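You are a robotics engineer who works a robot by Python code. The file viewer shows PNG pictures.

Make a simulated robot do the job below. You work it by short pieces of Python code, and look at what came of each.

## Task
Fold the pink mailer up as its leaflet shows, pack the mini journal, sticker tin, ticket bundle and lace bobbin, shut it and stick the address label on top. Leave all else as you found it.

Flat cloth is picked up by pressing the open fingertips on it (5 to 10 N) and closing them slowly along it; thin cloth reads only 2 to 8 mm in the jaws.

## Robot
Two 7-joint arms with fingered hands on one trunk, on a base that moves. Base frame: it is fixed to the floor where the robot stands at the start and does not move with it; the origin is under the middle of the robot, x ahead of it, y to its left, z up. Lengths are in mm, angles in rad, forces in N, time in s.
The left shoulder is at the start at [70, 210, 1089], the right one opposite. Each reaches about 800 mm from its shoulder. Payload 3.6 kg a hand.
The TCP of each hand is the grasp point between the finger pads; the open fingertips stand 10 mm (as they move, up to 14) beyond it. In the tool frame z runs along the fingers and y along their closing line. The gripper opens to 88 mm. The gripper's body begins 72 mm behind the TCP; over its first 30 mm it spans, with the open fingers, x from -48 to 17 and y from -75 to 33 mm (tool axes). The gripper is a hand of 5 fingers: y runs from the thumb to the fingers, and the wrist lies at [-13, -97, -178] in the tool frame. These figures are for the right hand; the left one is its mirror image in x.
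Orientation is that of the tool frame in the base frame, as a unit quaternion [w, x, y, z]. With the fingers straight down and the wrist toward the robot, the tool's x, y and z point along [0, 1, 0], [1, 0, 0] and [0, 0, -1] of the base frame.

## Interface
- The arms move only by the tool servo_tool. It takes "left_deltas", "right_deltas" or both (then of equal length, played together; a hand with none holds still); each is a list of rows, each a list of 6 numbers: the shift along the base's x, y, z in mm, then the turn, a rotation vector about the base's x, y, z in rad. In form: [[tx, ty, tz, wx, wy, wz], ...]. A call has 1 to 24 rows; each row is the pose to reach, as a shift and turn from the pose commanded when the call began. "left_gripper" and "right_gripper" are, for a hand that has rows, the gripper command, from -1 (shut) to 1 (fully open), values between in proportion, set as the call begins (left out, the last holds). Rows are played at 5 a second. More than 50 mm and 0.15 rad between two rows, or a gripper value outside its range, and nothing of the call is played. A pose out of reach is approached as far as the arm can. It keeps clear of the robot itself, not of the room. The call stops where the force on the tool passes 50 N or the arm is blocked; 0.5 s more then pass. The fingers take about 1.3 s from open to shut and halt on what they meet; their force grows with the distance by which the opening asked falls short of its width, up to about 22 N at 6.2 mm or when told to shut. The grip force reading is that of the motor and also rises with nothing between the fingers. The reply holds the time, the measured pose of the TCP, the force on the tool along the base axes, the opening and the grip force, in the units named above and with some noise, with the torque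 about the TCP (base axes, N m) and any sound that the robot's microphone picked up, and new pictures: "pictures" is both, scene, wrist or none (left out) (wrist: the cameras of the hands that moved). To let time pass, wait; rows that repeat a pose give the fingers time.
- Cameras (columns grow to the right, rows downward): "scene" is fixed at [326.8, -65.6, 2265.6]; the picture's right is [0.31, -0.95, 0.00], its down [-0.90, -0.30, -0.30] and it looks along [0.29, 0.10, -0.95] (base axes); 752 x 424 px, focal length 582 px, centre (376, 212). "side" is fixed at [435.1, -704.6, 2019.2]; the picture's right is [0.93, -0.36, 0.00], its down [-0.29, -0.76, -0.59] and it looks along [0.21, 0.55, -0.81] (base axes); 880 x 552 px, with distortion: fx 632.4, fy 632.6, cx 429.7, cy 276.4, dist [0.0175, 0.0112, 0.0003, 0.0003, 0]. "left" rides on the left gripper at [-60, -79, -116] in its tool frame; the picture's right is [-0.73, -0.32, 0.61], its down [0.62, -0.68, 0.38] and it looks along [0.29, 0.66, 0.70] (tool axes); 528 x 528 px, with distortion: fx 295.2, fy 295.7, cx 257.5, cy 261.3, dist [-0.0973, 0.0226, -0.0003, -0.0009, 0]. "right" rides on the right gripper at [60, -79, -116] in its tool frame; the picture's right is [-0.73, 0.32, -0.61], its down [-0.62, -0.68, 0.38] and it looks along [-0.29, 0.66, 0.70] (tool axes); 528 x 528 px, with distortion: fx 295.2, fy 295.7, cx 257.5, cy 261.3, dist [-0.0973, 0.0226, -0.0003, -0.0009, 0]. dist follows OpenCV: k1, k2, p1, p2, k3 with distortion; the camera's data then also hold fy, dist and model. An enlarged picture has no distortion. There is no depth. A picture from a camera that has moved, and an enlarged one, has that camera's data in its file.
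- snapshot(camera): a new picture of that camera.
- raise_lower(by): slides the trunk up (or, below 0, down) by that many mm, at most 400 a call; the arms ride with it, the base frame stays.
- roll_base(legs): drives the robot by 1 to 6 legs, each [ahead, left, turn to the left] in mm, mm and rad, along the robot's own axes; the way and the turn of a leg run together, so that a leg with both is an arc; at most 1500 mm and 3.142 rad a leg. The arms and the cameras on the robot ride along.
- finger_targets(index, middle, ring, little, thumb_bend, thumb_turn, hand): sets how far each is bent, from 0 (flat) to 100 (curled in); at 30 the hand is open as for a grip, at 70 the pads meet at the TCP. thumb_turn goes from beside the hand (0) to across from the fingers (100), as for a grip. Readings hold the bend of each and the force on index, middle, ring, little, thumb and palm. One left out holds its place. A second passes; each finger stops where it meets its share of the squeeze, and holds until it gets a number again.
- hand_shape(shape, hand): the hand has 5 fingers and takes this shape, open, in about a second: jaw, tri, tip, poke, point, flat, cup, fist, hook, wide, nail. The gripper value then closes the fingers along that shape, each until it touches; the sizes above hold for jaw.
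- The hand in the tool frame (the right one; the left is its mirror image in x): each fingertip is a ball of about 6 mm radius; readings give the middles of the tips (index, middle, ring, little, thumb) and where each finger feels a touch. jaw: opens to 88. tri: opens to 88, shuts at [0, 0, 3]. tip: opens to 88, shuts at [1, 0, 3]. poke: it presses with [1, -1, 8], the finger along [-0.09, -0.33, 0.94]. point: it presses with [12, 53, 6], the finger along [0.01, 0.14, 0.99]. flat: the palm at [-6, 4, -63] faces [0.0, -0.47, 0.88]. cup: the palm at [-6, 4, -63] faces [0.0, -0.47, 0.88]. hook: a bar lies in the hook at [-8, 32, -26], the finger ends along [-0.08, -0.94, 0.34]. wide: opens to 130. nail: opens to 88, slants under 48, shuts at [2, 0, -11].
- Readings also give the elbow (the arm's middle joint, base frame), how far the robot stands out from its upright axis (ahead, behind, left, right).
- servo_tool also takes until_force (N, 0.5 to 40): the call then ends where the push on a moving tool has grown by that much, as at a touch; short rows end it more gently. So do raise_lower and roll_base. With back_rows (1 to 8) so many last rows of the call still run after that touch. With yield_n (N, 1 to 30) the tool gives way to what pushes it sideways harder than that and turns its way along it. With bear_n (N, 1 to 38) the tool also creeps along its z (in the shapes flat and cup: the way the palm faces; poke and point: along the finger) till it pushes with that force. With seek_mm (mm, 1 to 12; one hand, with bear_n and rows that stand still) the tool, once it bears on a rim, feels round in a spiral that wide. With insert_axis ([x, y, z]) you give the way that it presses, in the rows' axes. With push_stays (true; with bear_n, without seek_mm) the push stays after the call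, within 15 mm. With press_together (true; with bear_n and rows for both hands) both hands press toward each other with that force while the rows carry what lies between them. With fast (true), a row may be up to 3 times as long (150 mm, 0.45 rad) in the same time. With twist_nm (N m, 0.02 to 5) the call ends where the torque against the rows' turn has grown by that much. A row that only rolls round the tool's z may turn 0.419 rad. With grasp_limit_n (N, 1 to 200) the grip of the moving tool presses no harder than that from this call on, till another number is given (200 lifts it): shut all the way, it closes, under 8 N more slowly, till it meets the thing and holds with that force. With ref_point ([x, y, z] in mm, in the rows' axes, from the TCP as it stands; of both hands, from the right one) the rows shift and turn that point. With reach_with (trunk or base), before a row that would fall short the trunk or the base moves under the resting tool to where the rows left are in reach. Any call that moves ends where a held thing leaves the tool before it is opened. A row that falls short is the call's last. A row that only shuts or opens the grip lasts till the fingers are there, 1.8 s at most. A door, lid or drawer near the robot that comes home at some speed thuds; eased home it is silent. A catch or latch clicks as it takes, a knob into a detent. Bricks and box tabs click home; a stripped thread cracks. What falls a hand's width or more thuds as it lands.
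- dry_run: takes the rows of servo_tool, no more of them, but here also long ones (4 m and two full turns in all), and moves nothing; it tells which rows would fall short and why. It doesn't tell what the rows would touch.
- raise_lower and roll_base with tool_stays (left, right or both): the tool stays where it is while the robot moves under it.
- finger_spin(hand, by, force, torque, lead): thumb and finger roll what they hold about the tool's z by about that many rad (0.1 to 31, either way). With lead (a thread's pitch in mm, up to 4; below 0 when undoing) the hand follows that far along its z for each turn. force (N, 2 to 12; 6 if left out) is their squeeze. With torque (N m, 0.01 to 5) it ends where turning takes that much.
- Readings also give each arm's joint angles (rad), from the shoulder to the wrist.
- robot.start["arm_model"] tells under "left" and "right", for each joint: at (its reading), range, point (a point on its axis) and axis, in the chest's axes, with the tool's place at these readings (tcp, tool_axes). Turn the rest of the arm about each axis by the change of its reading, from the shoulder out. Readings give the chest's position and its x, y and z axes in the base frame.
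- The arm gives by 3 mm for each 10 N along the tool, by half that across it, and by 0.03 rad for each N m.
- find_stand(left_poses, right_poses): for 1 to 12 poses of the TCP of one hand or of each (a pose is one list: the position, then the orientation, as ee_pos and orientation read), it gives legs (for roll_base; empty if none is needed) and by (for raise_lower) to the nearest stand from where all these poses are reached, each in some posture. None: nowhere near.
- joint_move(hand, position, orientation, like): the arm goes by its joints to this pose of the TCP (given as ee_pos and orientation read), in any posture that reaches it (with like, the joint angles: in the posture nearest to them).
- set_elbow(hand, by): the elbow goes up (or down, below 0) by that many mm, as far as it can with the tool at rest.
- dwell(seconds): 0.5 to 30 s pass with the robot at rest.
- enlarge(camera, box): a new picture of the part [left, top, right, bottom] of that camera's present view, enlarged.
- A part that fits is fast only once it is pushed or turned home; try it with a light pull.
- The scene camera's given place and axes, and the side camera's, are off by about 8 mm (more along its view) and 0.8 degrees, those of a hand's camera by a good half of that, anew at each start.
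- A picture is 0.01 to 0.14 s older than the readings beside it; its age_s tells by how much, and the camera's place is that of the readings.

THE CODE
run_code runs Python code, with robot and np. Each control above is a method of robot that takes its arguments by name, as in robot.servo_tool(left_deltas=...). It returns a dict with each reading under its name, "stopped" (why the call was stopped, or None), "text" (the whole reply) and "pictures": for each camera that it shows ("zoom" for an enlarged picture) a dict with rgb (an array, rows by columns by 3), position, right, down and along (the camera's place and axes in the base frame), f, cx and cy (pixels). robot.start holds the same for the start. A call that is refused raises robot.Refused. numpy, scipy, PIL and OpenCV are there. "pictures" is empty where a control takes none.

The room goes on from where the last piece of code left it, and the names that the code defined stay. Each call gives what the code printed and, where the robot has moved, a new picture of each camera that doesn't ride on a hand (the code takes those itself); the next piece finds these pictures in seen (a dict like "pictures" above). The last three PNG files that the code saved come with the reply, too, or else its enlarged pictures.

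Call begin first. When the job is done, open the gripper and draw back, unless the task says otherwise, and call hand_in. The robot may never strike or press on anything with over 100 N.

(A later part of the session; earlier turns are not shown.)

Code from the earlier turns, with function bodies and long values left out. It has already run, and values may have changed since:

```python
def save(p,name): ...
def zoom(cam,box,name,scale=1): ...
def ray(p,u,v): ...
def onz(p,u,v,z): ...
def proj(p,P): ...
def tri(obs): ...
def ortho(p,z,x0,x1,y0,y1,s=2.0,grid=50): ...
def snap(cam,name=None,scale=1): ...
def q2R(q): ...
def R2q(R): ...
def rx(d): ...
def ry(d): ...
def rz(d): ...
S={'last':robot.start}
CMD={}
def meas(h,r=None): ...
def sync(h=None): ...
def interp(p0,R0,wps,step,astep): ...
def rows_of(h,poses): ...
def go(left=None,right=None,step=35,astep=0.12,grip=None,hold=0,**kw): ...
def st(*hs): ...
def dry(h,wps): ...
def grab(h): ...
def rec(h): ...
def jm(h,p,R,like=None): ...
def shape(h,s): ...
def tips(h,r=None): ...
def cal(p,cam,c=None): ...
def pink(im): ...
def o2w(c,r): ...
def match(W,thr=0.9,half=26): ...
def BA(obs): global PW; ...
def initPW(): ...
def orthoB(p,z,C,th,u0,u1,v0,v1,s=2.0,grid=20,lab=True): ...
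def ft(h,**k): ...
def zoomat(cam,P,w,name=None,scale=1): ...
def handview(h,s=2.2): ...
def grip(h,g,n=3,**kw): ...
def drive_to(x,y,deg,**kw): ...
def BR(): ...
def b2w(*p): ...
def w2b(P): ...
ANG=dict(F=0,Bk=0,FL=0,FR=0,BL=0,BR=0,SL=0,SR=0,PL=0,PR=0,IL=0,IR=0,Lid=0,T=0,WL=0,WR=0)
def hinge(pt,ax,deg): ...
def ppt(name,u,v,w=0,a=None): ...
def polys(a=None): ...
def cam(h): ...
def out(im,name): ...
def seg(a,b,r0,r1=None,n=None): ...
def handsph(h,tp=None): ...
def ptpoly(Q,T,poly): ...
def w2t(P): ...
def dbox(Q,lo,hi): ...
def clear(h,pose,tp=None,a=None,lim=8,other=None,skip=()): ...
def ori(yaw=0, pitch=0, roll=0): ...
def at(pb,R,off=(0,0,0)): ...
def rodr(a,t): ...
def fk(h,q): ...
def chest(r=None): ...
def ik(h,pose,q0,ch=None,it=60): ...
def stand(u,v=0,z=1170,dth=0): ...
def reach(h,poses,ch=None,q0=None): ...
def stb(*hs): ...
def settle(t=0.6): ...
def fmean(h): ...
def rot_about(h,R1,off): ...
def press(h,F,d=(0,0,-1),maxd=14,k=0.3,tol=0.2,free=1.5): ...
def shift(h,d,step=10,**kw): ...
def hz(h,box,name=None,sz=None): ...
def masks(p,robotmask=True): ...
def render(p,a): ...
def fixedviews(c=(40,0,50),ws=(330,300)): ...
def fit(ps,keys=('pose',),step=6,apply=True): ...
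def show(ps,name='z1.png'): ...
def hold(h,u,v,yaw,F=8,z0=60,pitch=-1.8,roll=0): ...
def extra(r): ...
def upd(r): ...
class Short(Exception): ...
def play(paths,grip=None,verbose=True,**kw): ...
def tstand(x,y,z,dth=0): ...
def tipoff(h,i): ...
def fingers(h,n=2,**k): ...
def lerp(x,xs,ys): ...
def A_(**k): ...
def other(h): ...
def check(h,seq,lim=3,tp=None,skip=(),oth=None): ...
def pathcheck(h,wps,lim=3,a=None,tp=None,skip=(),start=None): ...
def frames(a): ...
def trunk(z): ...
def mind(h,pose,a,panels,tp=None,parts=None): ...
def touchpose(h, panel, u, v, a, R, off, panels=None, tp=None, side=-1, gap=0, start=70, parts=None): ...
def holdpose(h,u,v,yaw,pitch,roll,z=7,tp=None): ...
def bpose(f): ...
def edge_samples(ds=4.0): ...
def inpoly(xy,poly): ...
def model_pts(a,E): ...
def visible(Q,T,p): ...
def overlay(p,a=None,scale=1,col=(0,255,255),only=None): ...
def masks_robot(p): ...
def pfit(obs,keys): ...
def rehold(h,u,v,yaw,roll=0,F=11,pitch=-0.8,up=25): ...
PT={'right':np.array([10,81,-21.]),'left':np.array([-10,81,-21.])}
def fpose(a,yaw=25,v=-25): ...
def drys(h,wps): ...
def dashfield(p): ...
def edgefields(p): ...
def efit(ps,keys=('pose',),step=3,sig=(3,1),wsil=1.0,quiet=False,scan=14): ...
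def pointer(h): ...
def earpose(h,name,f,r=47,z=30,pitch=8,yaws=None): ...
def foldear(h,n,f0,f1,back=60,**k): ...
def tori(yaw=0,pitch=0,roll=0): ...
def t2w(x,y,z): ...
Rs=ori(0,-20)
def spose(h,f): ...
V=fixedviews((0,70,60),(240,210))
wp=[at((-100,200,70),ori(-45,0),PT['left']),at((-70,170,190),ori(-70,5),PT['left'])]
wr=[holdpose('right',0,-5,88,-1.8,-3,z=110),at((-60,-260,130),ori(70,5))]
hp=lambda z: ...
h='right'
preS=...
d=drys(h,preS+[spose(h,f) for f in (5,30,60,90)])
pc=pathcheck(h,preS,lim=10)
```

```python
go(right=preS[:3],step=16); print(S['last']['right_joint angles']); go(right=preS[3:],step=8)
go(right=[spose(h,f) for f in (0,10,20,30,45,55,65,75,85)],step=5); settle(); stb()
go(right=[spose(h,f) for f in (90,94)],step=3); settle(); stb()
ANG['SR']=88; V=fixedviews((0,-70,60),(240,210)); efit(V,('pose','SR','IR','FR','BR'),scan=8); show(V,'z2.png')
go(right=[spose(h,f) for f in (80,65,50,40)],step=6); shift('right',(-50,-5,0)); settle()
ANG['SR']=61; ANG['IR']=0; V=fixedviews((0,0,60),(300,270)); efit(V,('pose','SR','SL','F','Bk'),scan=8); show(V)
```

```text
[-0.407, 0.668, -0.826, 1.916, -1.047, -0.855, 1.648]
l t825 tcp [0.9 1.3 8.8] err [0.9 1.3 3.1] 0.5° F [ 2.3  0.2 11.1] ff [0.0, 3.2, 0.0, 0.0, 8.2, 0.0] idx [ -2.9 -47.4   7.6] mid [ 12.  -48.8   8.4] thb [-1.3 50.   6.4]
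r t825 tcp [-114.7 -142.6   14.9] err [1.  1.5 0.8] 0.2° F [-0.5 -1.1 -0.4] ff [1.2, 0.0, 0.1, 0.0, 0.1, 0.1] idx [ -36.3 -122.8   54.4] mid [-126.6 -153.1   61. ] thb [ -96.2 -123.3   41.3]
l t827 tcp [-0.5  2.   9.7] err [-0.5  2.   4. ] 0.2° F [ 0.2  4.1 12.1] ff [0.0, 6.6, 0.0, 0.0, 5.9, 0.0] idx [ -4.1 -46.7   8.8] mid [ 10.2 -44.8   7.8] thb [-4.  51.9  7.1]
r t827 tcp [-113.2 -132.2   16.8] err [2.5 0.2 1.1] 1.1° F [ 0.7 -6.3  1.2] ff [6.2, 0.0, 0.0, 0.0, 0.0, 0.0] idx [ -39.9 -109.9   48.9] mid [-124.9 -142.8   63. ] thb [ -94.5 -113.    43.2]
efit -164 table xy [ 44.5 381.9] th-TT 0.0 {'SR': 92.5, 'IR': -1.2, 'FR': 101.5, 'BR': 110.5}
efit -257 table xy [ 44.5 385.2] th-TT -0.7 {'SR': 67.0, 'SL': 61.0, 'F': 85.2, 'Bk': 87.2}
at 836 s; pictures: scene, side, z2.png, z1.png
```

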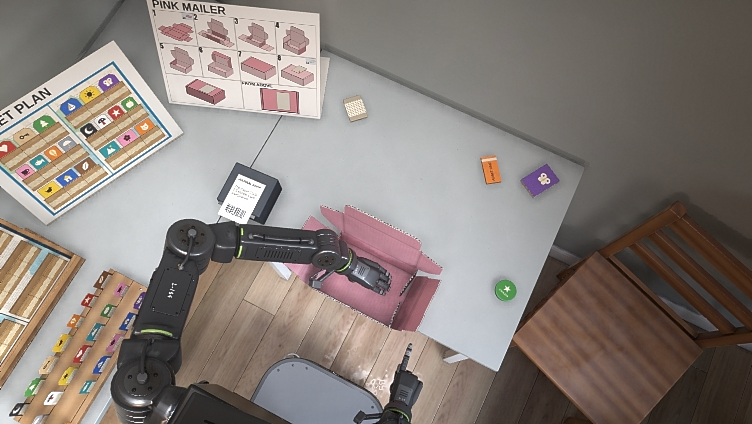

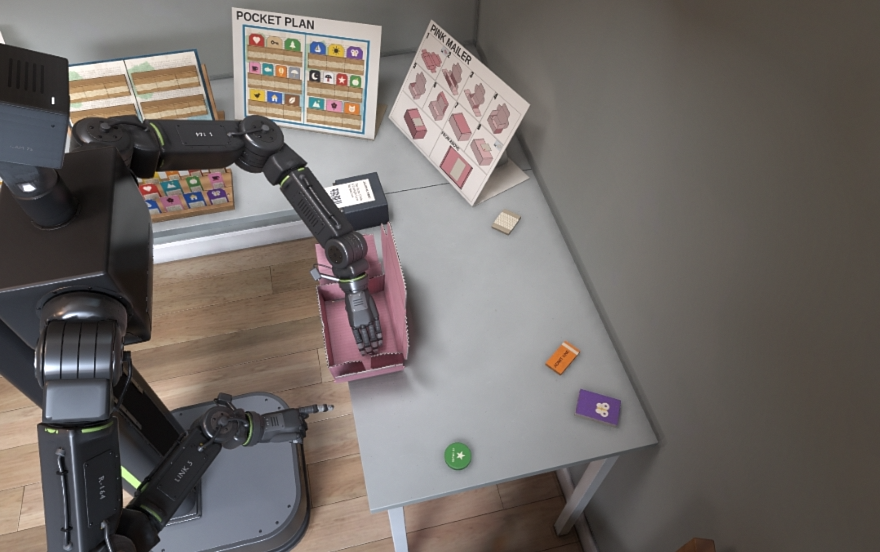

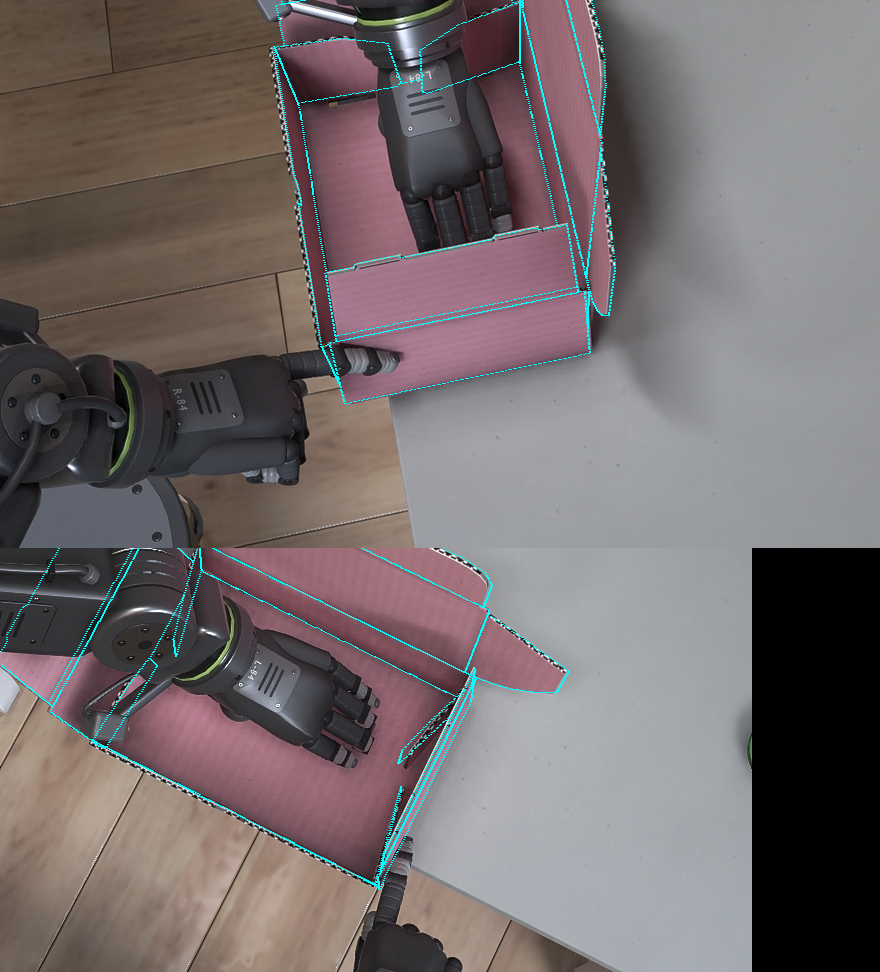

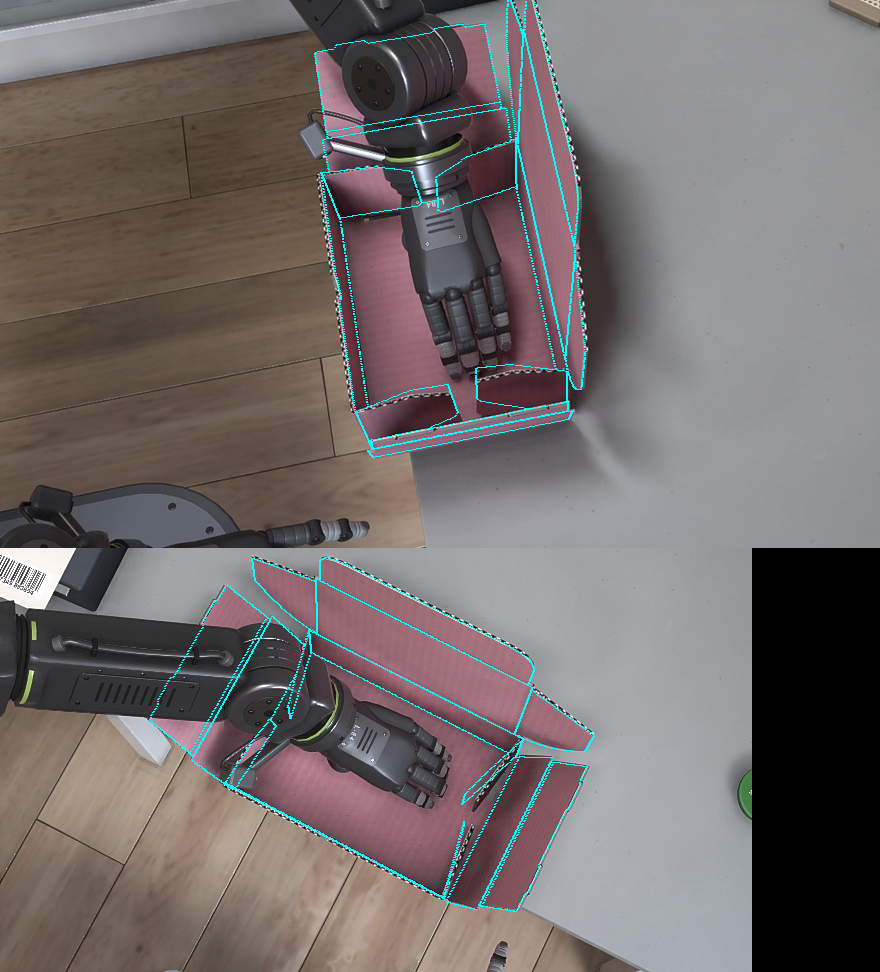

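```python
ANG.update(FR=96,BR=104)
shift('left',(0,0,12),step=6); grip('left',0.35,n=4); settle()
go(left=holdpose('left',0,30,-88,-1.8,3,z=16),step=10); print(clear('left',CMD['left'],lim=15,skip=('base','table'))); go(left=holdpose('left',0,30,-88,-1.8,3,z=11),step=5); print(press('left',13,tol=0.15)); stb('left')
wp=[at((-100,-215,70),ori(45,0),PT['right']),at((-40,-225,140),ori(75,0),PT['right'])]; print(drys('right',wp),pathcheck('right',wp,lim=12))
go(right=wp,step=16); shape('right','jaw'); settle()
def jawtips(h,c):
    s=1 if h=='right' else -1
    return [[5*s,c,2.5],[-9*s,c+.5,3.3],[-23*s,c+.5,0.3],[-36*s,c,-13],[0,-c,1.8]]
def flapang(n,al,S_=91):
    P=min(90,al*0.6); return {'S'+n:S_,'P'+n:P,'I'+n:al-P}
def roll(h,al,r=45,u=-6,S_=91,dv=0):
    s=1 if h=='left' else -1; n='L' if s>0 else 'R'; a=A_(**flapang(n,al,S_))
    f=ppt('I'+n,u,s*(184+r),-7.0,a)
    if al<=60:
        c=float(lerp(al,[0,30,60],[50,50,38])); pit=float(lerp(al,[0,60],[-15,-25]))
    else:
        zt=float(lerp(al,[75,90,120,150,180],[58,50,40,30,25])); dy=115.3+dv-s*f[1]; dz=f[2]-zt
        c=np.hypot(dy,dz)/2; pit=-np.degrees(np.arctan2(dz,dy))
    R=ori(-s*90,pit); return at(f,R,(0,c,2.8)),c,a
h='right'
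q=S['last'][h+'_joint angles']
for al,S_ in ((0,55),(0,67),(0,80),(0,91),(30,91),(60,91),(75,91),(90,91),(120,91),(150,91),(165,91),(180,91)):
    ps,c,a=roll(h,al,S_=S_); q,e,m,_=ik(h,ps,q); print(al,S_,'c %.1f'%c,int(e),round(m,2),clear(h,ps,tp=jawtips(h,c),a=a,lim=3,other=other(h),skip=('FR','BR')))
```

```text
{}
11.3
l t848 tcp [-1.1 30.8 12.6] err [-1.1  0.8  5. ] 0.6° F [-0.8 -0.7 11.3] ff [0.0, 0.1, 0.0, 0.0, 12.1, 0.0] idx [-4.4 -3.8  9. ] mid [ 9.4 -3.5 10.5] thb [-1.1 66.1  9.1]
every row is in reach {}
0 55 c 50.0 0 0.32 {'index-IR': -3.8, 'middle-IR': -6.1, 'ring-IR': -5.7, 'little-IR': -5.2}
0 67 c 50.0 0 0.35 {'index-IR': 0.2, 'middle-IR': -6.1, 'ring-IR': -1.8, 'little-IR': -1.9}
0 80 c 50.0 0 0.39 {'index-IR': 0.3, 'middle-IR': -4.4, 'ring-IR': -0.0, 'little-IR': 1.6}
0 91 c 50.0 0 0.42 {'index-IR': 0.3, 'middle-IR': -1.7, 'ring-IR': 0.5}
30 91 c 50.0 0 0.43 {'index-IR': 0.5, 'middle-IR': -0.5, 'ring-IR': 1.9}
60 91 c 38.0 0 0.44 {'index-IR': 0.5, 'middle-IR': -0.3, 'ring-IR': 2.7}
75 91 c 32.2 0 0.38 {'index-IR': 0.5, 'middle-IR': -0.1, 'ring-IR': 2.8, 'thumb-SR': 1.5}
90 91 c 32.8 0 0.41 {'index-IR': 0.5, 'middle-IR': 0.0, 'ring-IR': 2.7, 'thumb-SR': 1.3}
120 91 c 29.1 0 0.48 {'index-IR': 0.5, 'middle-IR': 0.3, 'ring-IR': 2.3, 'thumb-SR': 0.9}
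150 91 c 21.2 0 0.5 {'index-IR': 0.4, 'middle-IR': 0.5, 'ring-IR': 1.7, 'thumb-SR': 0.6}
165 91 c 16.0 0 0.51 {'index-IR': 0.3, 'middle-IR': 0.6, 'ring-IR': 1.3, 'thumb-SR': 0.5}
180 91 c 10.2 0 0.52 {'index-IR': 0.2, 'middle-IR': 0.8, 'ring-IR': 0.7, 'little-IR': -0.2, 'thumb-SR': 0.4}
at 854 s; pictures: scene, side
```

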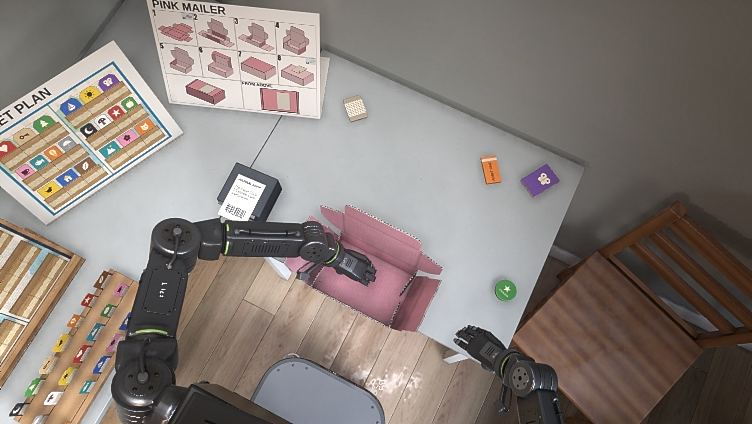

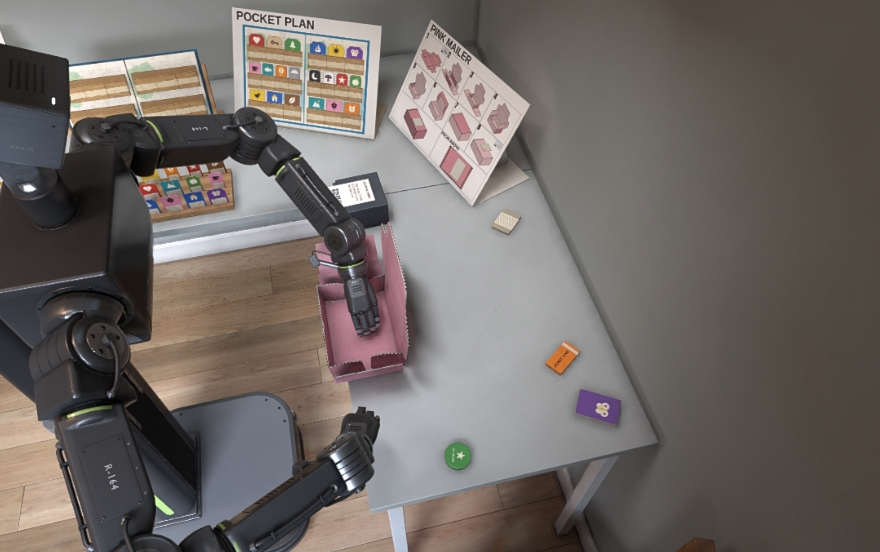

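```python
go(left=rot_about('left',ori(-88,0.8,3),(0,-36,2))); print(press('left',13,tol=0.15)); stb('left')
def G(c): return float(np.clip((2*c-12.3)/44-1,-1,1))
p0=roll(h,0,S_=55)[0]; wp=[(p0[0]+BR()@[-10,-20,25],p0[1]),p0]; print(pathcheck(h,wp,lim=4)); go(right=wp,step=14)
go(right=[roll(h,0,S_=x)[0] for x in (67,80,91)],step=7); settle(); stb()
go(right=[roll(h,al)[0] for al in (15,30)],step=6)
ps,c,a=roll(h,45); go(right=ps,step=4,grip={h:G(c)})
ps,c,a=roll(h,60); go(right=ps,step=4,grip={h:G(c)}); settle(); stb()
ANG.update(a); V=fixedviews((0,-70,70),(200,180)); efit(V,('pose','SR','IR'),scan=8); show(V); hz('right',[0,60,420,480],'z2.png',800); hz('left',[200,0,528,328],'z3.png',800)
```

```text
14.2
l t857 tcp [-0.2 29.8 10.9] err [-0.3 -0.1  4.9] 1.0° F [-0.7  1.  14.2] ff [12.9, 0.0, 0.1, 0.1, 1.1, 0.0] idx [-3.4 -6.   8.1] mid [10.4 -6.   8.8] thb [-3.2 66.2  8.8]
{}
  >> stopped in row 9 (left hand): the held thing left the tool; the commanded pose is now the measured one
Traceback (most recent call last):
  File "code82", line 5, in <module>
    go(right=[roll(h,0,S_=x)[0] for x in (67,80,91)],step=7); settle(); stb()
    ~~^^^^^^^^^^^^^^^^^^^^^^^^^^^^^^^^^^^^^^^^^^^^^^^^^^^^^^
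  File "code6", line 57, in go
    return play(paths,grip,**kw)
  File "code27", line 26, in play
    raise Short(r['stopped'])
Short: stopped in row 9 (left hand): the held thing left the tool; the commanded pose is now the measured one
at 863 s; pictures: scene, side
```

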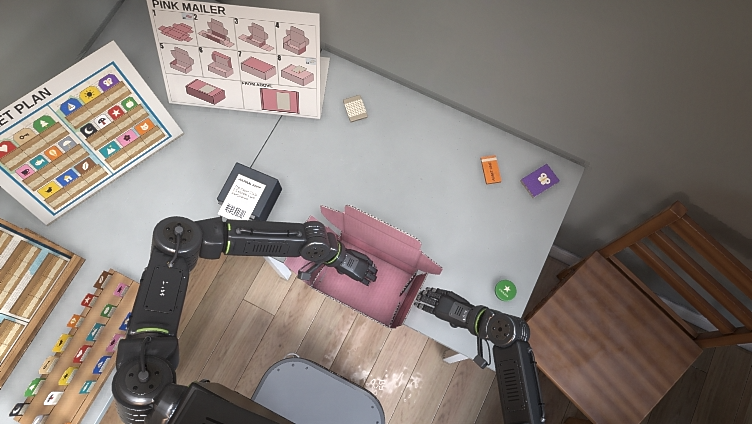

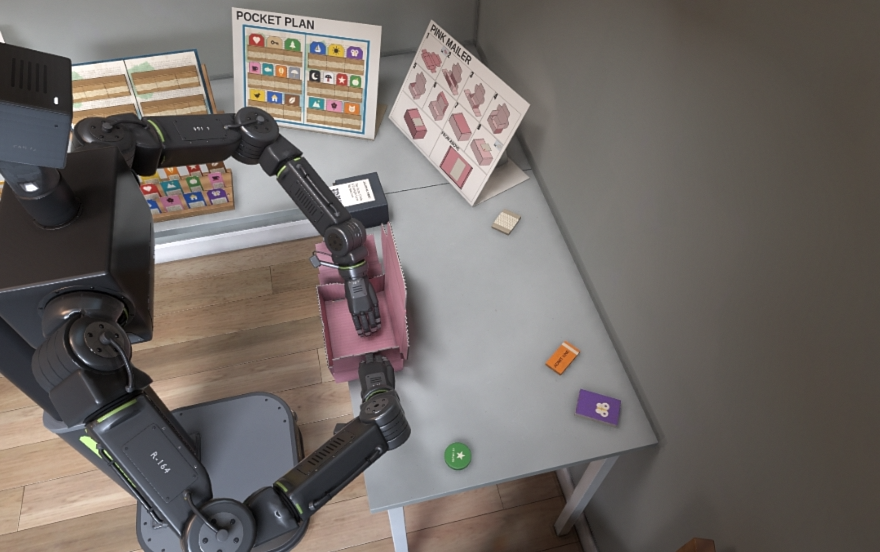

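```python
settle(); stb(); sync()
go(left=rot_about('left',ori(-88,-0.6,3),(0,36,2))); print(press('left',14,tol=0.12)); stb('left')
go(right=[roll(h,0,S_=91)[0]],step=5); settle(); stb()
go(right=[roll(h,al)[0] for al in (15,30)],step=6); settle(); stb()
```

```text
l t866 tcp [ 0.4 29.4 12.4] err [ 0.3 -0.5  6.4] 1.1° F [0.4 0.2 2.5] ff [0.4, 0.8, 0.1, 0.1, 0.8, 0.0] idx [-3.2 -6.4  9.7] mid [10.6 -6.7 10.3] thb [-1.  65.3 10.4]
r t866 tcp [  -5.8 -190.2  107.9] err [-0.1 -0.4  0. ] 0.0° F [-0.1 -0.2 -0.1] ff [0.1, 0.2, 0.0, 0.1, 0.1, 0.0] idx [ -10.2 -141.5  118.5] mid [   3.6 -141.   117.8] thb [  -5.9 -237.9   93.6]
14.1
l t872 tcp [ 1.2 29.7 11.8] err [0.9 0.3 4.5] 0.3° F [-1.3  2.1 14.1] ff [5.4, 0.0, 0.0, 0.0, 8.9, 0.0] idx [-2.4 -6.5  8.2] mid [11.5 -5.6  8.9] thb [-0.5 66.8  9.2]
l t875 tcp [ 1.5 29.4 11.8] err [1.1 0.1 4.5] 0.3° F [-1.5  2.  14. ] ff [6.5, 0.7, 0.1, 0.1, 7.4, 0.0] idx [-1.2 -6.9  8.5] mid [12.6 -5.1  9.5] thb [-0.2 66.6  9.2]
r t875 tcp [  -6.8 -161.8  110.2] err [-0.8  0.5 -1.1] 0.3° F [-0.4 -0.4  0.2] ff [0.0, 0.4, 0.1, 0.1, 0.0, 0.0] idx [ -11.1 -113.   120.8] mid [   3.8 -113.   118.9] thb [  -7.  -209.5   95.9]
l t878 tcp [ 0.3 30.  11.1] err [-0.1  0.6  3.8] 0.3° F [-1.8  0.8 14.9] ff [3.9, 0.8, 0.1, 0.0, 10.1, 0.1] idx [-3.7 -6.4  7.8] mid [10.4 -5.2  8.5] thb [-1.7 67.4  7. ]
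r t878 tcp [  -7.7 -136.6  104.4] err [-1.7 -0.7  0.6] 0.4° F [ 0.5 -2.3  0.8] ff [0.1, 2.2, 0.0, 0.1, 0.0, 0.1] idx [-13. -90. 120.] mid [  1.2 -89.2 118.7] thb [  -7.8 -182.8   85.8]
at 878 s; pictures: scene, side
```

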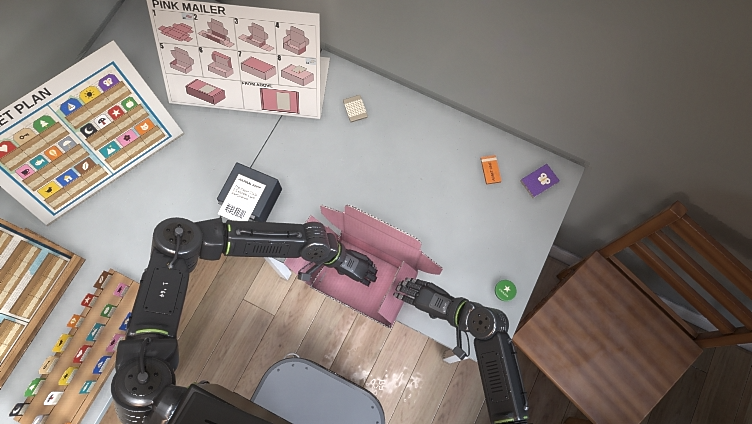

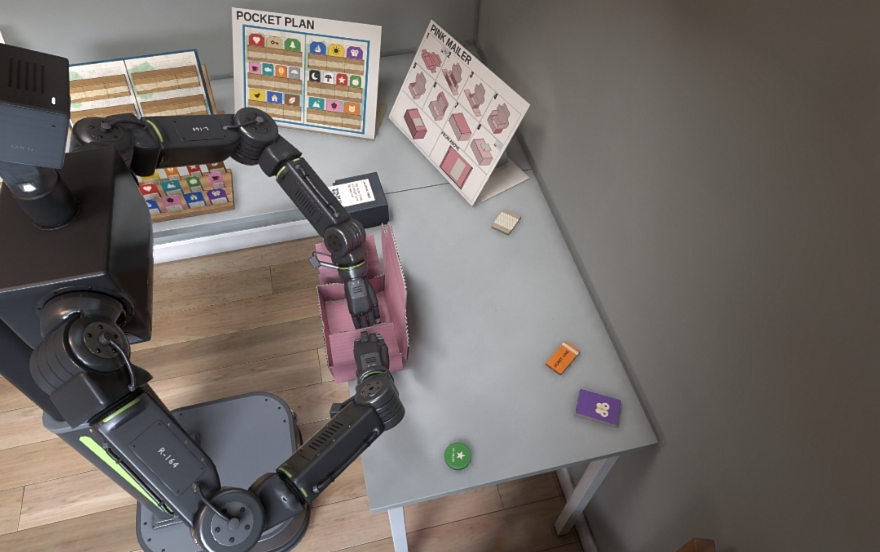

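```python
def rollto(h,als,**k):
    for al in als:
        ps,c,a=roll(h,al,**k); go(**{h:ps},step=4,astep=0.05,grip={h:G(c)}); settle(0.5); print(al,end=' '); stb(h)
    return a
a=rollto(h,(45,60,75,90)); stb('left')
ANG.update(a); V=fixedviews((0,-70,70),(200,180)); efit(V,('pose','SR','IR'),scan=8); show(V); hz('right',[0,60,420,480],'z2.png',800); hz('left',[200,0,528,328],'z3.png',800)
```

```text
45 r t882 tcp [  -5.7 -118.2   98.3] err [0.3 0.2 0.5] 0.3° F [-0.1 -1.5  1.2] ff [0.0, 2.4, 0.1, 0.0, 0.0, 0.0] idx [-10.9 -75.9 112.6] mid [  3.3 -77.  111.3] thb [  -6.2 -158.6   79.2]
60 r t884 tcp [  -8.5 -102.5   90.1] err [-2.5  0.6  0.5] 0.3° F [-0.  -1.9  1.7] ff [0.0, 1.9, 0.0, 0.0, 0.0, 0.1] idx [-13.  -66.7 103.7] mid [  1.4 -67.6 103.9] thb [  -8.4 -136.4   71.7]
75 r t886 tcp [ -7.9 -88.6  79. ] err [-1.9  1.   1.5] 0.3° F [-0.  -0.7  1.6] ff [0.0, 1.7, 0.0, 0.1, 0.0, 0.0] idx [-12.9 -60.5  93.3] mid [  0.8 -59.   93.8] thb [  -8.  -115.4   60.4]
90 r t888 tcp [ -7.8 -85.5  67.8] err [-1.8  2.   0.3] 0.5° F [-0.4 -0.4  2.1] ff [0.0, 1.8, 0.0, 0.0, 0.4, 0.0] idx [-12.6 -54.9  80.8] mid [  1.  -55.   80.6] thb [  -7.7 -113.7   51.4]
l t888 tcp [ 0.9 28.2 11.5] err [ 0.6 -1.1  4.2] 0.4° F [-0.6  1.3 13.7] ff [7.6, 0.0, 0.0, 0.1, 6.4, 0.0] idx [-1.9 -7.6  7.7] mid [11.5 -7.1  9.2] thb [ 0.4 64.9  9.5]
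efit -186 table xy [ 45.1 384.9] th-TT -0.5 {'SR': 91.0, 'IR': 33.5}
at 888 s; pictures: scene, side, z1.png, z2.png, z3.png
```

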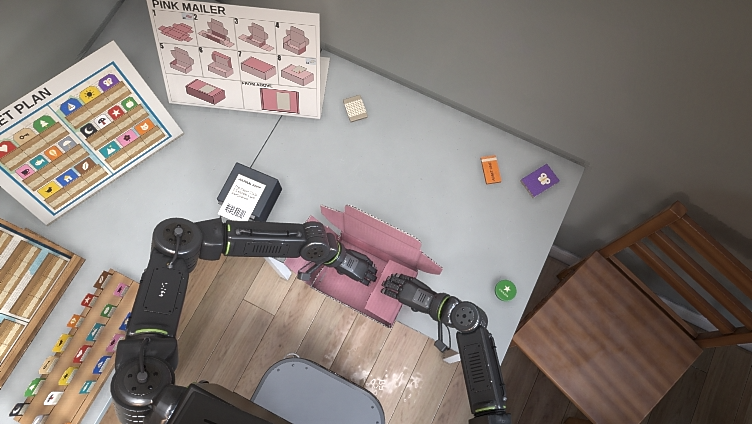

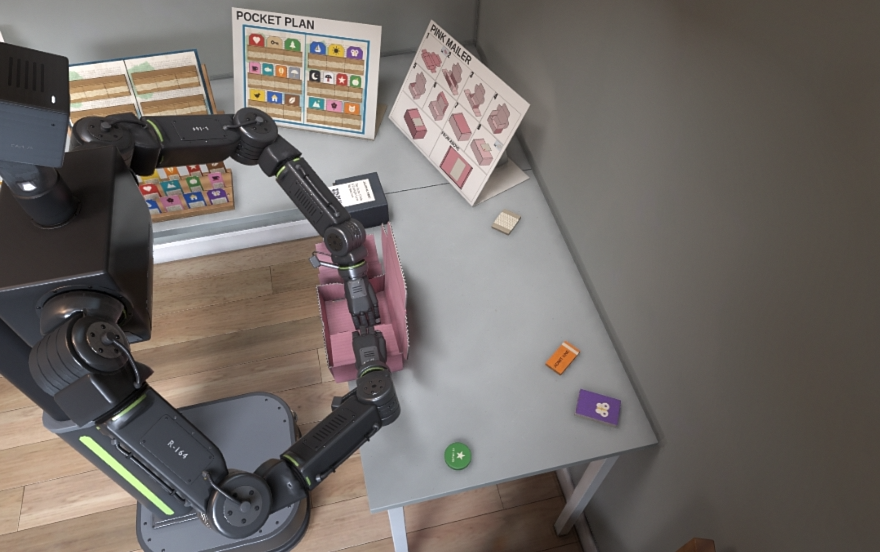

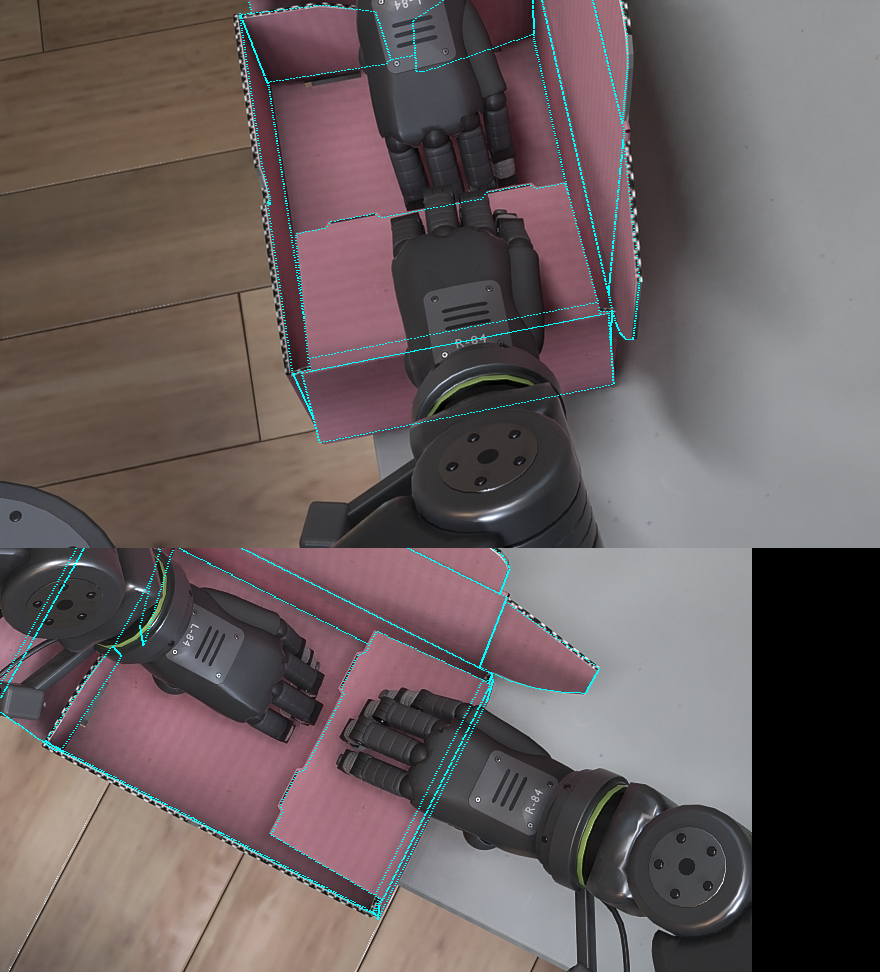

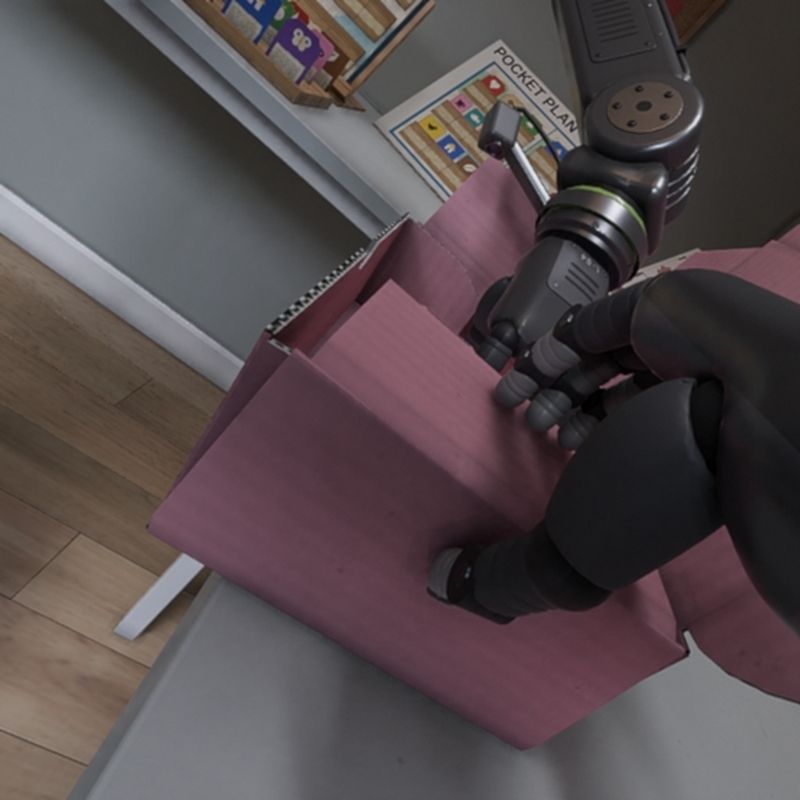

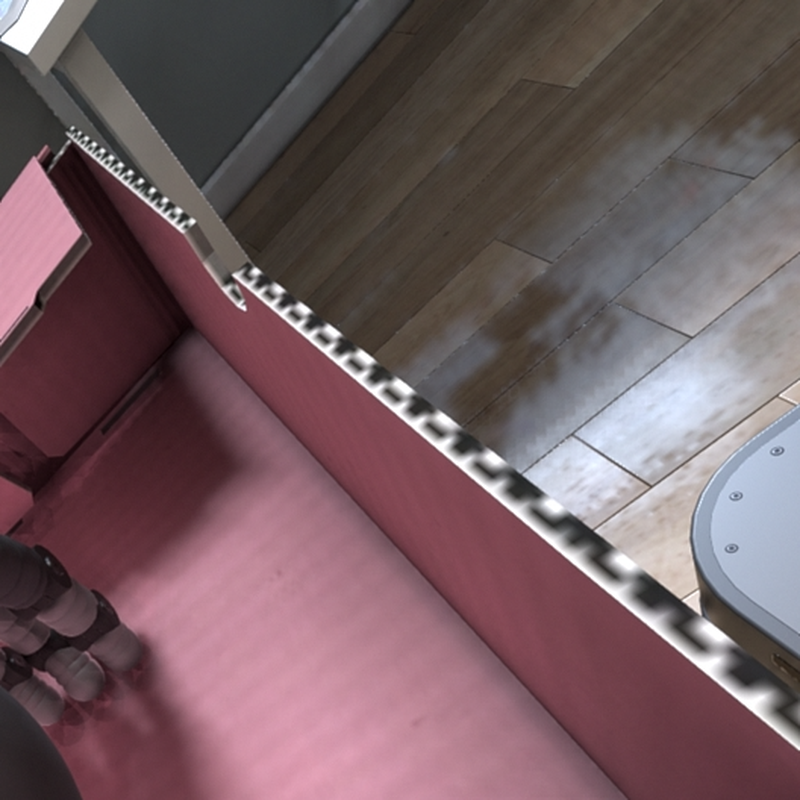

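```python
a=rollto(h,(103,115,127,139,150)); stb('left')
ANG.update(a); V=fixedviews((0,-70,50),(200,180)); show(V); out(overlay(hz('left',[150,0,450,300]),scale=1.7),'z3.png')
```

```text
103 r t889 tcp [ -7.4 -86.5  60. ] err [-1.4  0.4  0. ] 0.3° F [0.4 0.3 2.6] ff [0.1, 2.0, 0.0, 0.0, 0.6, 0.0] idx [-12.4 -56.1  68.6] mid [  1.2 -55.9  69.2] thb [  -7.4 -116.2   45. ]
115 r t891 tcp [ -6.  -87.4  55.2] err [-0.  -0.   2.2] 0.2° F [-0.1 -0.4  3.2] ff [0.5, 1.6, 0.6, 0.1, 1.1, 0.1] idx [-11.3 -60.1  60.5] mid [  2.2 -61.4  60. ] thb [  -5.9 -115.3   44.1]
127 r t892 tcp [ -6.  -88.9  46.4] err [-0.  0.  0.] 0.4° F [ 0.1 -1.4  3.2] ff [0.8, 0.6, 0.6, 0.0, 1.7, 0.0] idx [-11.  -63.5  49.4] mid [  2.3 -62.8  48.8] thb [  -5.7 -115.6   36.8]
139 r t894 tcp [ -6.1 -90.7  40.3] err [-0.1  0.8  0.2] 0.4° F [ 0.7 -0.3  3.1] ff [0.4, 0.1, 1.4, 0.0, 0.6, 0.1] idx [-10.7 -67.5  40.3] mid [  2.5 -67.1  40.4] thb [  -6.2 -116.3   33.6]
150 r t896 tcp [ -6.2 -95.8  35.5] err [-0.2 -1.3  0.5] 0.3° F [-0.4 -2.2  3.3] ff [1.0, 0.3, 0.5, 0.0, 2.5, 0.0] idx [-11.9 -76.7  34. ] mid [  1.5 -77.1  34.3] thb [  -6.2 -116.    31.7]
l t896 tcp [ 1.2 29.7 12.6] err [ 1.3 -0.   5.3] 0.6° F [ 0.3 -0.8 13.4] ff [3.4, 0.1, 0.0, 0.1, 10.3, 0.1] idx [-2.2 -6.4  9.1] mid [11.8 -5.7 10. ] thb [-0.1 66.6 10.2]
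at 896 s; pictures: scene, side, z1.png, z3.png
```

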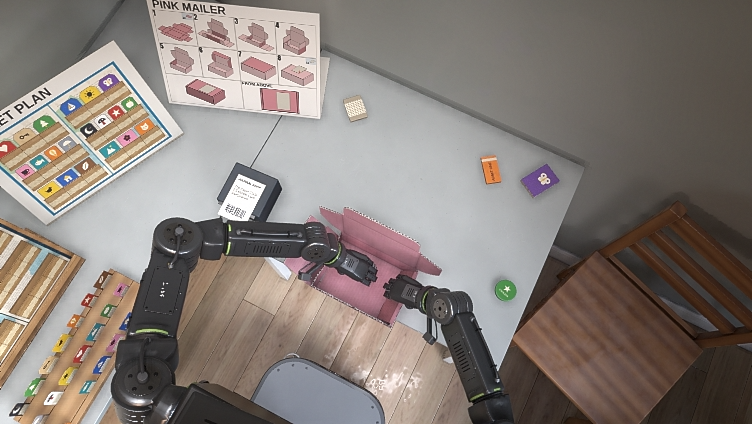

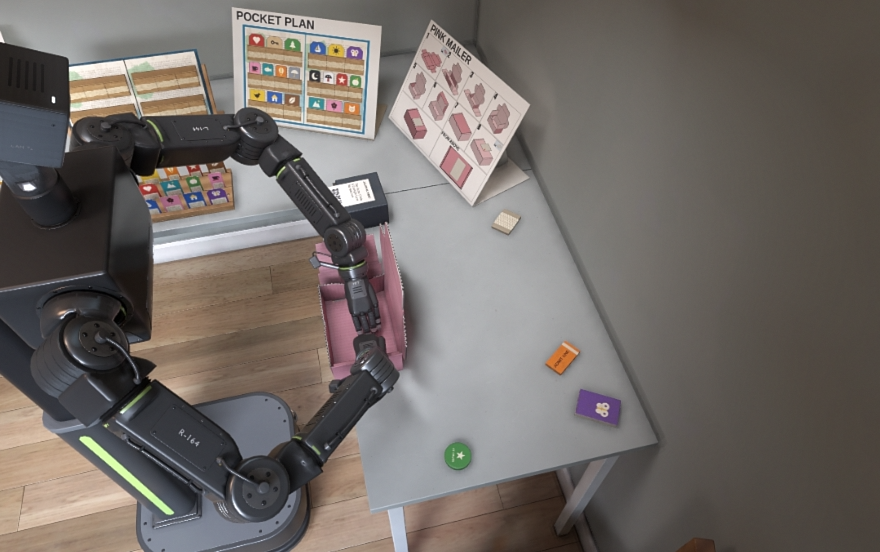

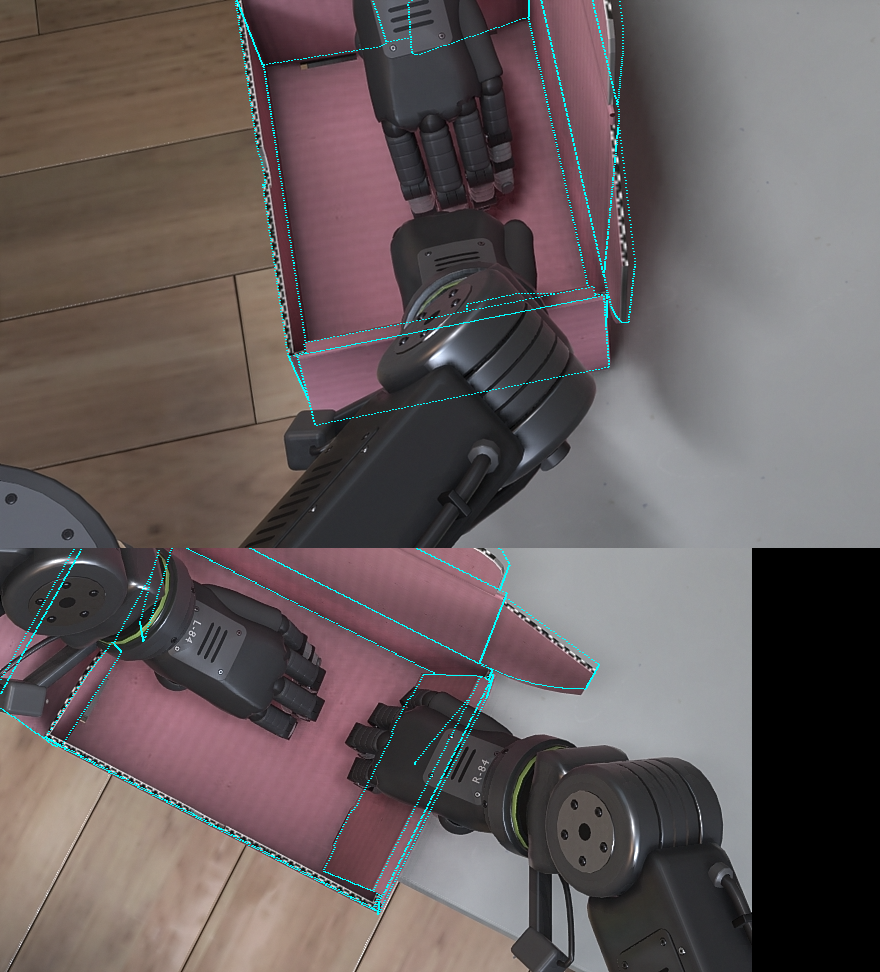

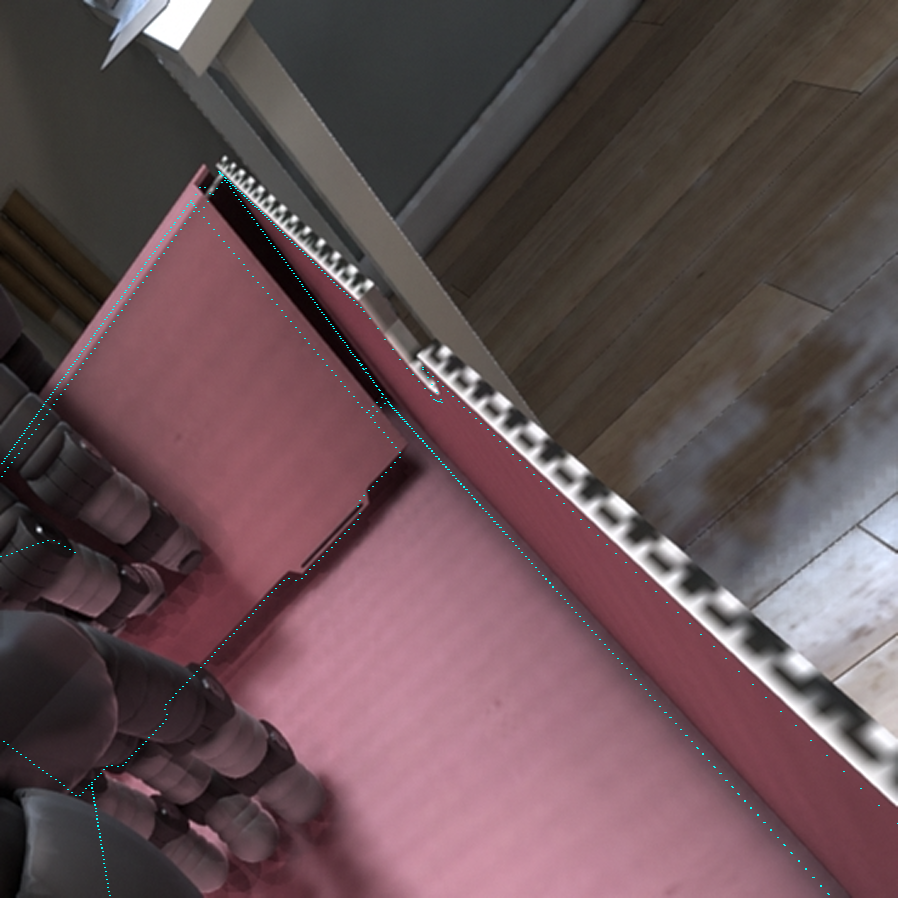

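```python
ims=[]
for al in (159,166,173,180):
    a=rollto(h,(al,)); ims.append(hz('left',[170,30,390,250])['rgb']); print('   gap',S['last']['right_finger_gap'],S['last']['right_finger_force'])
out(np.vstack([np.hstack(ims[:2]),np.hstack(ims[2:])]),'z1.png')
```

```text
159 r t897 tcp [ -5.8 -97.4  33.1] err [ 0.2 -0.   0.8] 0.3° F [-0.9 -0.8  3. ] ff [1.1, 0.8, 0.0, 0.1, 1.7, 0.0] idx [-10.3 -81.8  30.5] mid [  3.2 -81.4  31.6] thb [  -5.7 -115.3   29.5]
   gap 22.4 1.2
166 r t899 tcp [ -6.4 -97.8  31.3] err [-0.4  2.   0.8] 0.3° F [0.7 1.4 5. ] ff [4.4, 2.7, 0.7, 0.0, 5.3, 0.1] idx [-10.9 -82.6  28.4] mid [  2.4 -82.9  28.3] thb [  -6.  -114.3   28.4]
   gap 19.1 3.0
173 r t900 tcp [ -6.2 -99.5  30.6] err [-0.2  2.9  1.6] 0.6° F [1.5 3.9 7.8] ff [11.7, 6.6, 2.6, 0.9, 16.4, 0.1] idx [-10.9 -84.7  27.5] mid [  2.4 -83.8  28.1] thb [  -6.4 -114.6   29.1]
   gap 17.9 16.2
180 r t901 tcp [ -6.  -99.5  32. ] err [-0.   5.7  4.1] 0.6° F [2.2 8.6 9.7] ff [13.9, 8.8, 3.4, 1.4, 17.0, 0.0] idx [ -9.8 -84.   28.9] mid [  2.7 -82.3  28.4] thb [  -6.  -113.8   30.3]
   gap 18.0 21.7
at 901 s; pictures: scene, side, z1.png
```

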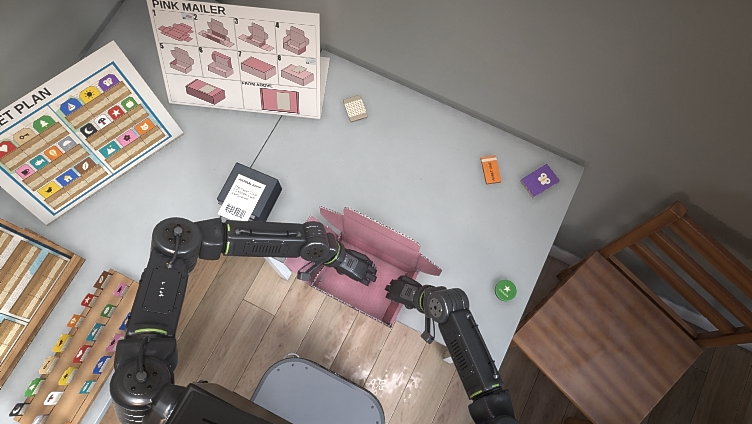

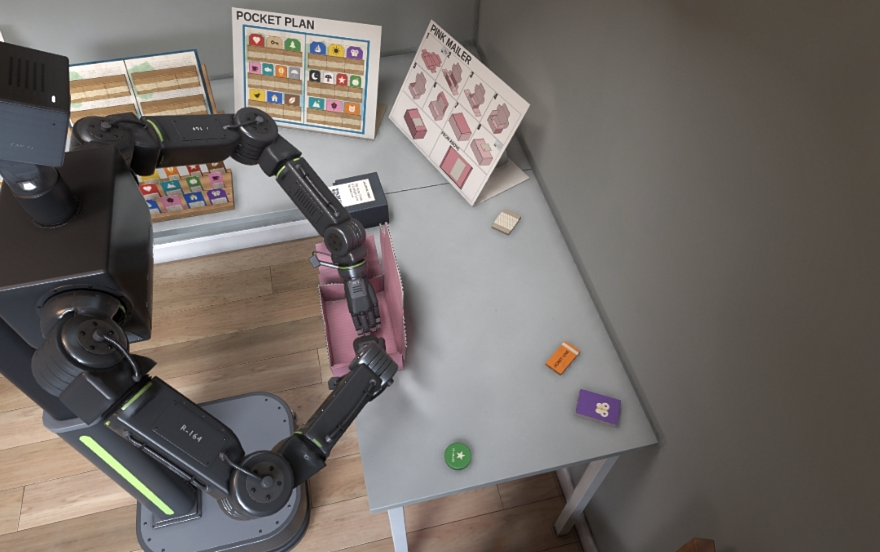

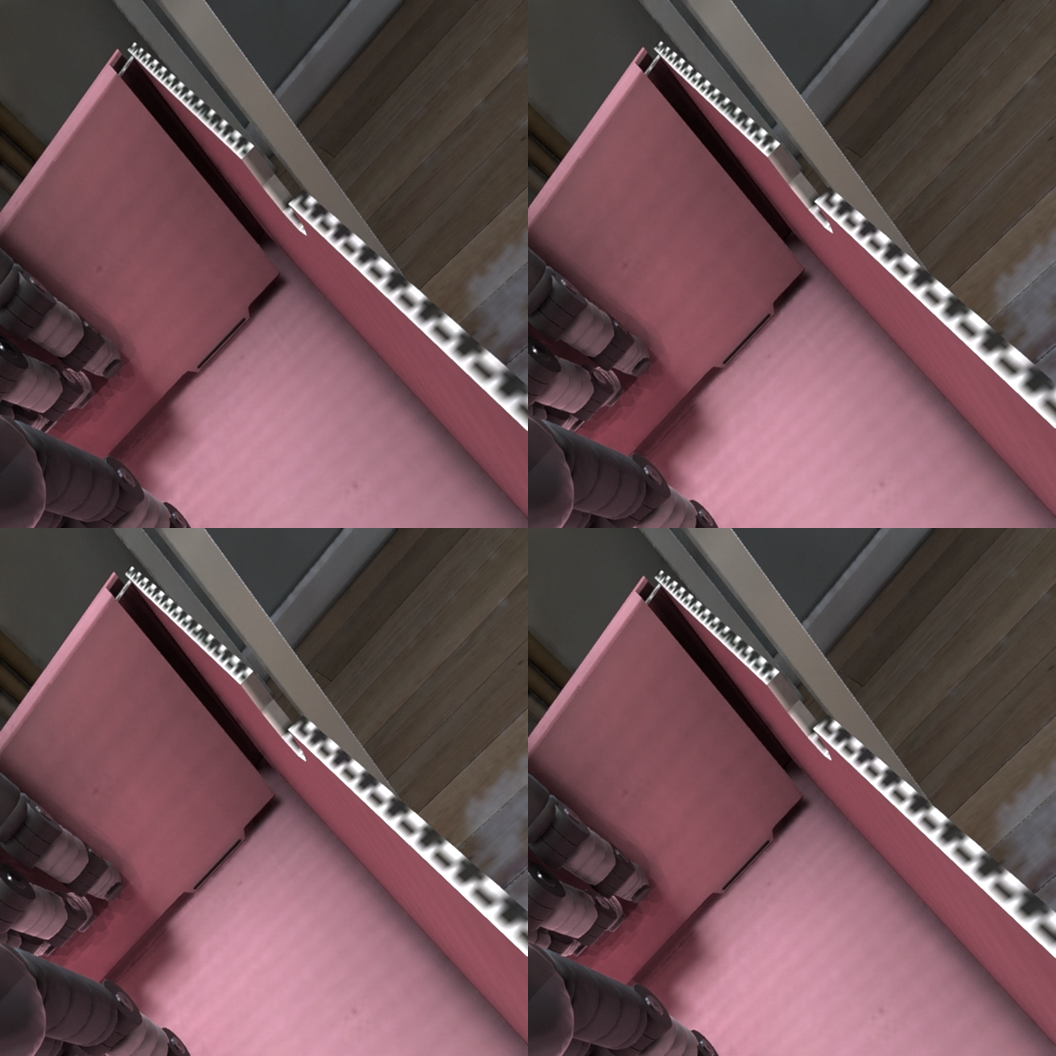

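```python
def rep(h): stb(h); print('    gap',S['last'][h+'_finger_gap'],'grip',S['last'][h+'_finger_force'])
shift('right',(0,3,4),step=2); settle(); rep('right')
shift('right',(0,0,2),step=2); settle(); rep('right')
ims=[hz('left',[170,30,390,250])['rgb']]
p,R=CMD['right']; go(right=(p,ori(90,-4)),astep=0.025); settle(); rep('right'); stb('left')
ims.append(hz('left',[170,30,390,250])['rgb']); out(np.hstack(ims),'z1.png')
```

```text
r t903 tcp [ -6.  -99.5  32.5] err [-0.   2.7  0.6] 0.3° F [1.6 4.2 1. ] ff [11.5, 6.4, 2.6, 0.9, 16.8, 0.0] idx [ -9.8 -84.   29.3] mid [  3.  -84.4  30. ] thb [  -6.  -113.8   30.9]
    gap 17.5 grip 21.8
r t905 tcp [  -8.  -101.5   31.4] err [-2.   0.6 -2.5] 0.3° F [ 0.8  3.1 -0.1] ff [10.1, 5.3, 2.4, 1.2, 15.7, 0.1] idx [-11.4 -88.2  28.6] mid [ -0.  -87.7  29.9] thb [  -8.3 -114.7   29.1]
    gap 16.4 grip 21.9
r t908 tcp [  -7.5 -102.    32.8] err [-1.5  0.1 -1.1] 0.3° F [ 0.6 -0.4 -0.1] ff [5.0, 2.8, 0.7, 1.2, 10.9, 0.0] idx [-12.5 -90.5  31.1] mid [  2.3 -90.8  30.5] thb [  -7.9 -115.    29.7]
    gap 12.0 grip 13.8
l t908 tcp [-0.  28.6  9.9] err [ 0.1 -1.1  2.6] 0.4° F [-0.6 -1.1 14.4] ff [5.2, 0.3, 0.0, 0.0, 8.9, 0.0] idx [-3.5 -7.8  6.1] mid [10.  -6.7  7.3] thb [-1.1 64.6  6.2]
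at 908 s; pictures: scene, side, z1.png
```

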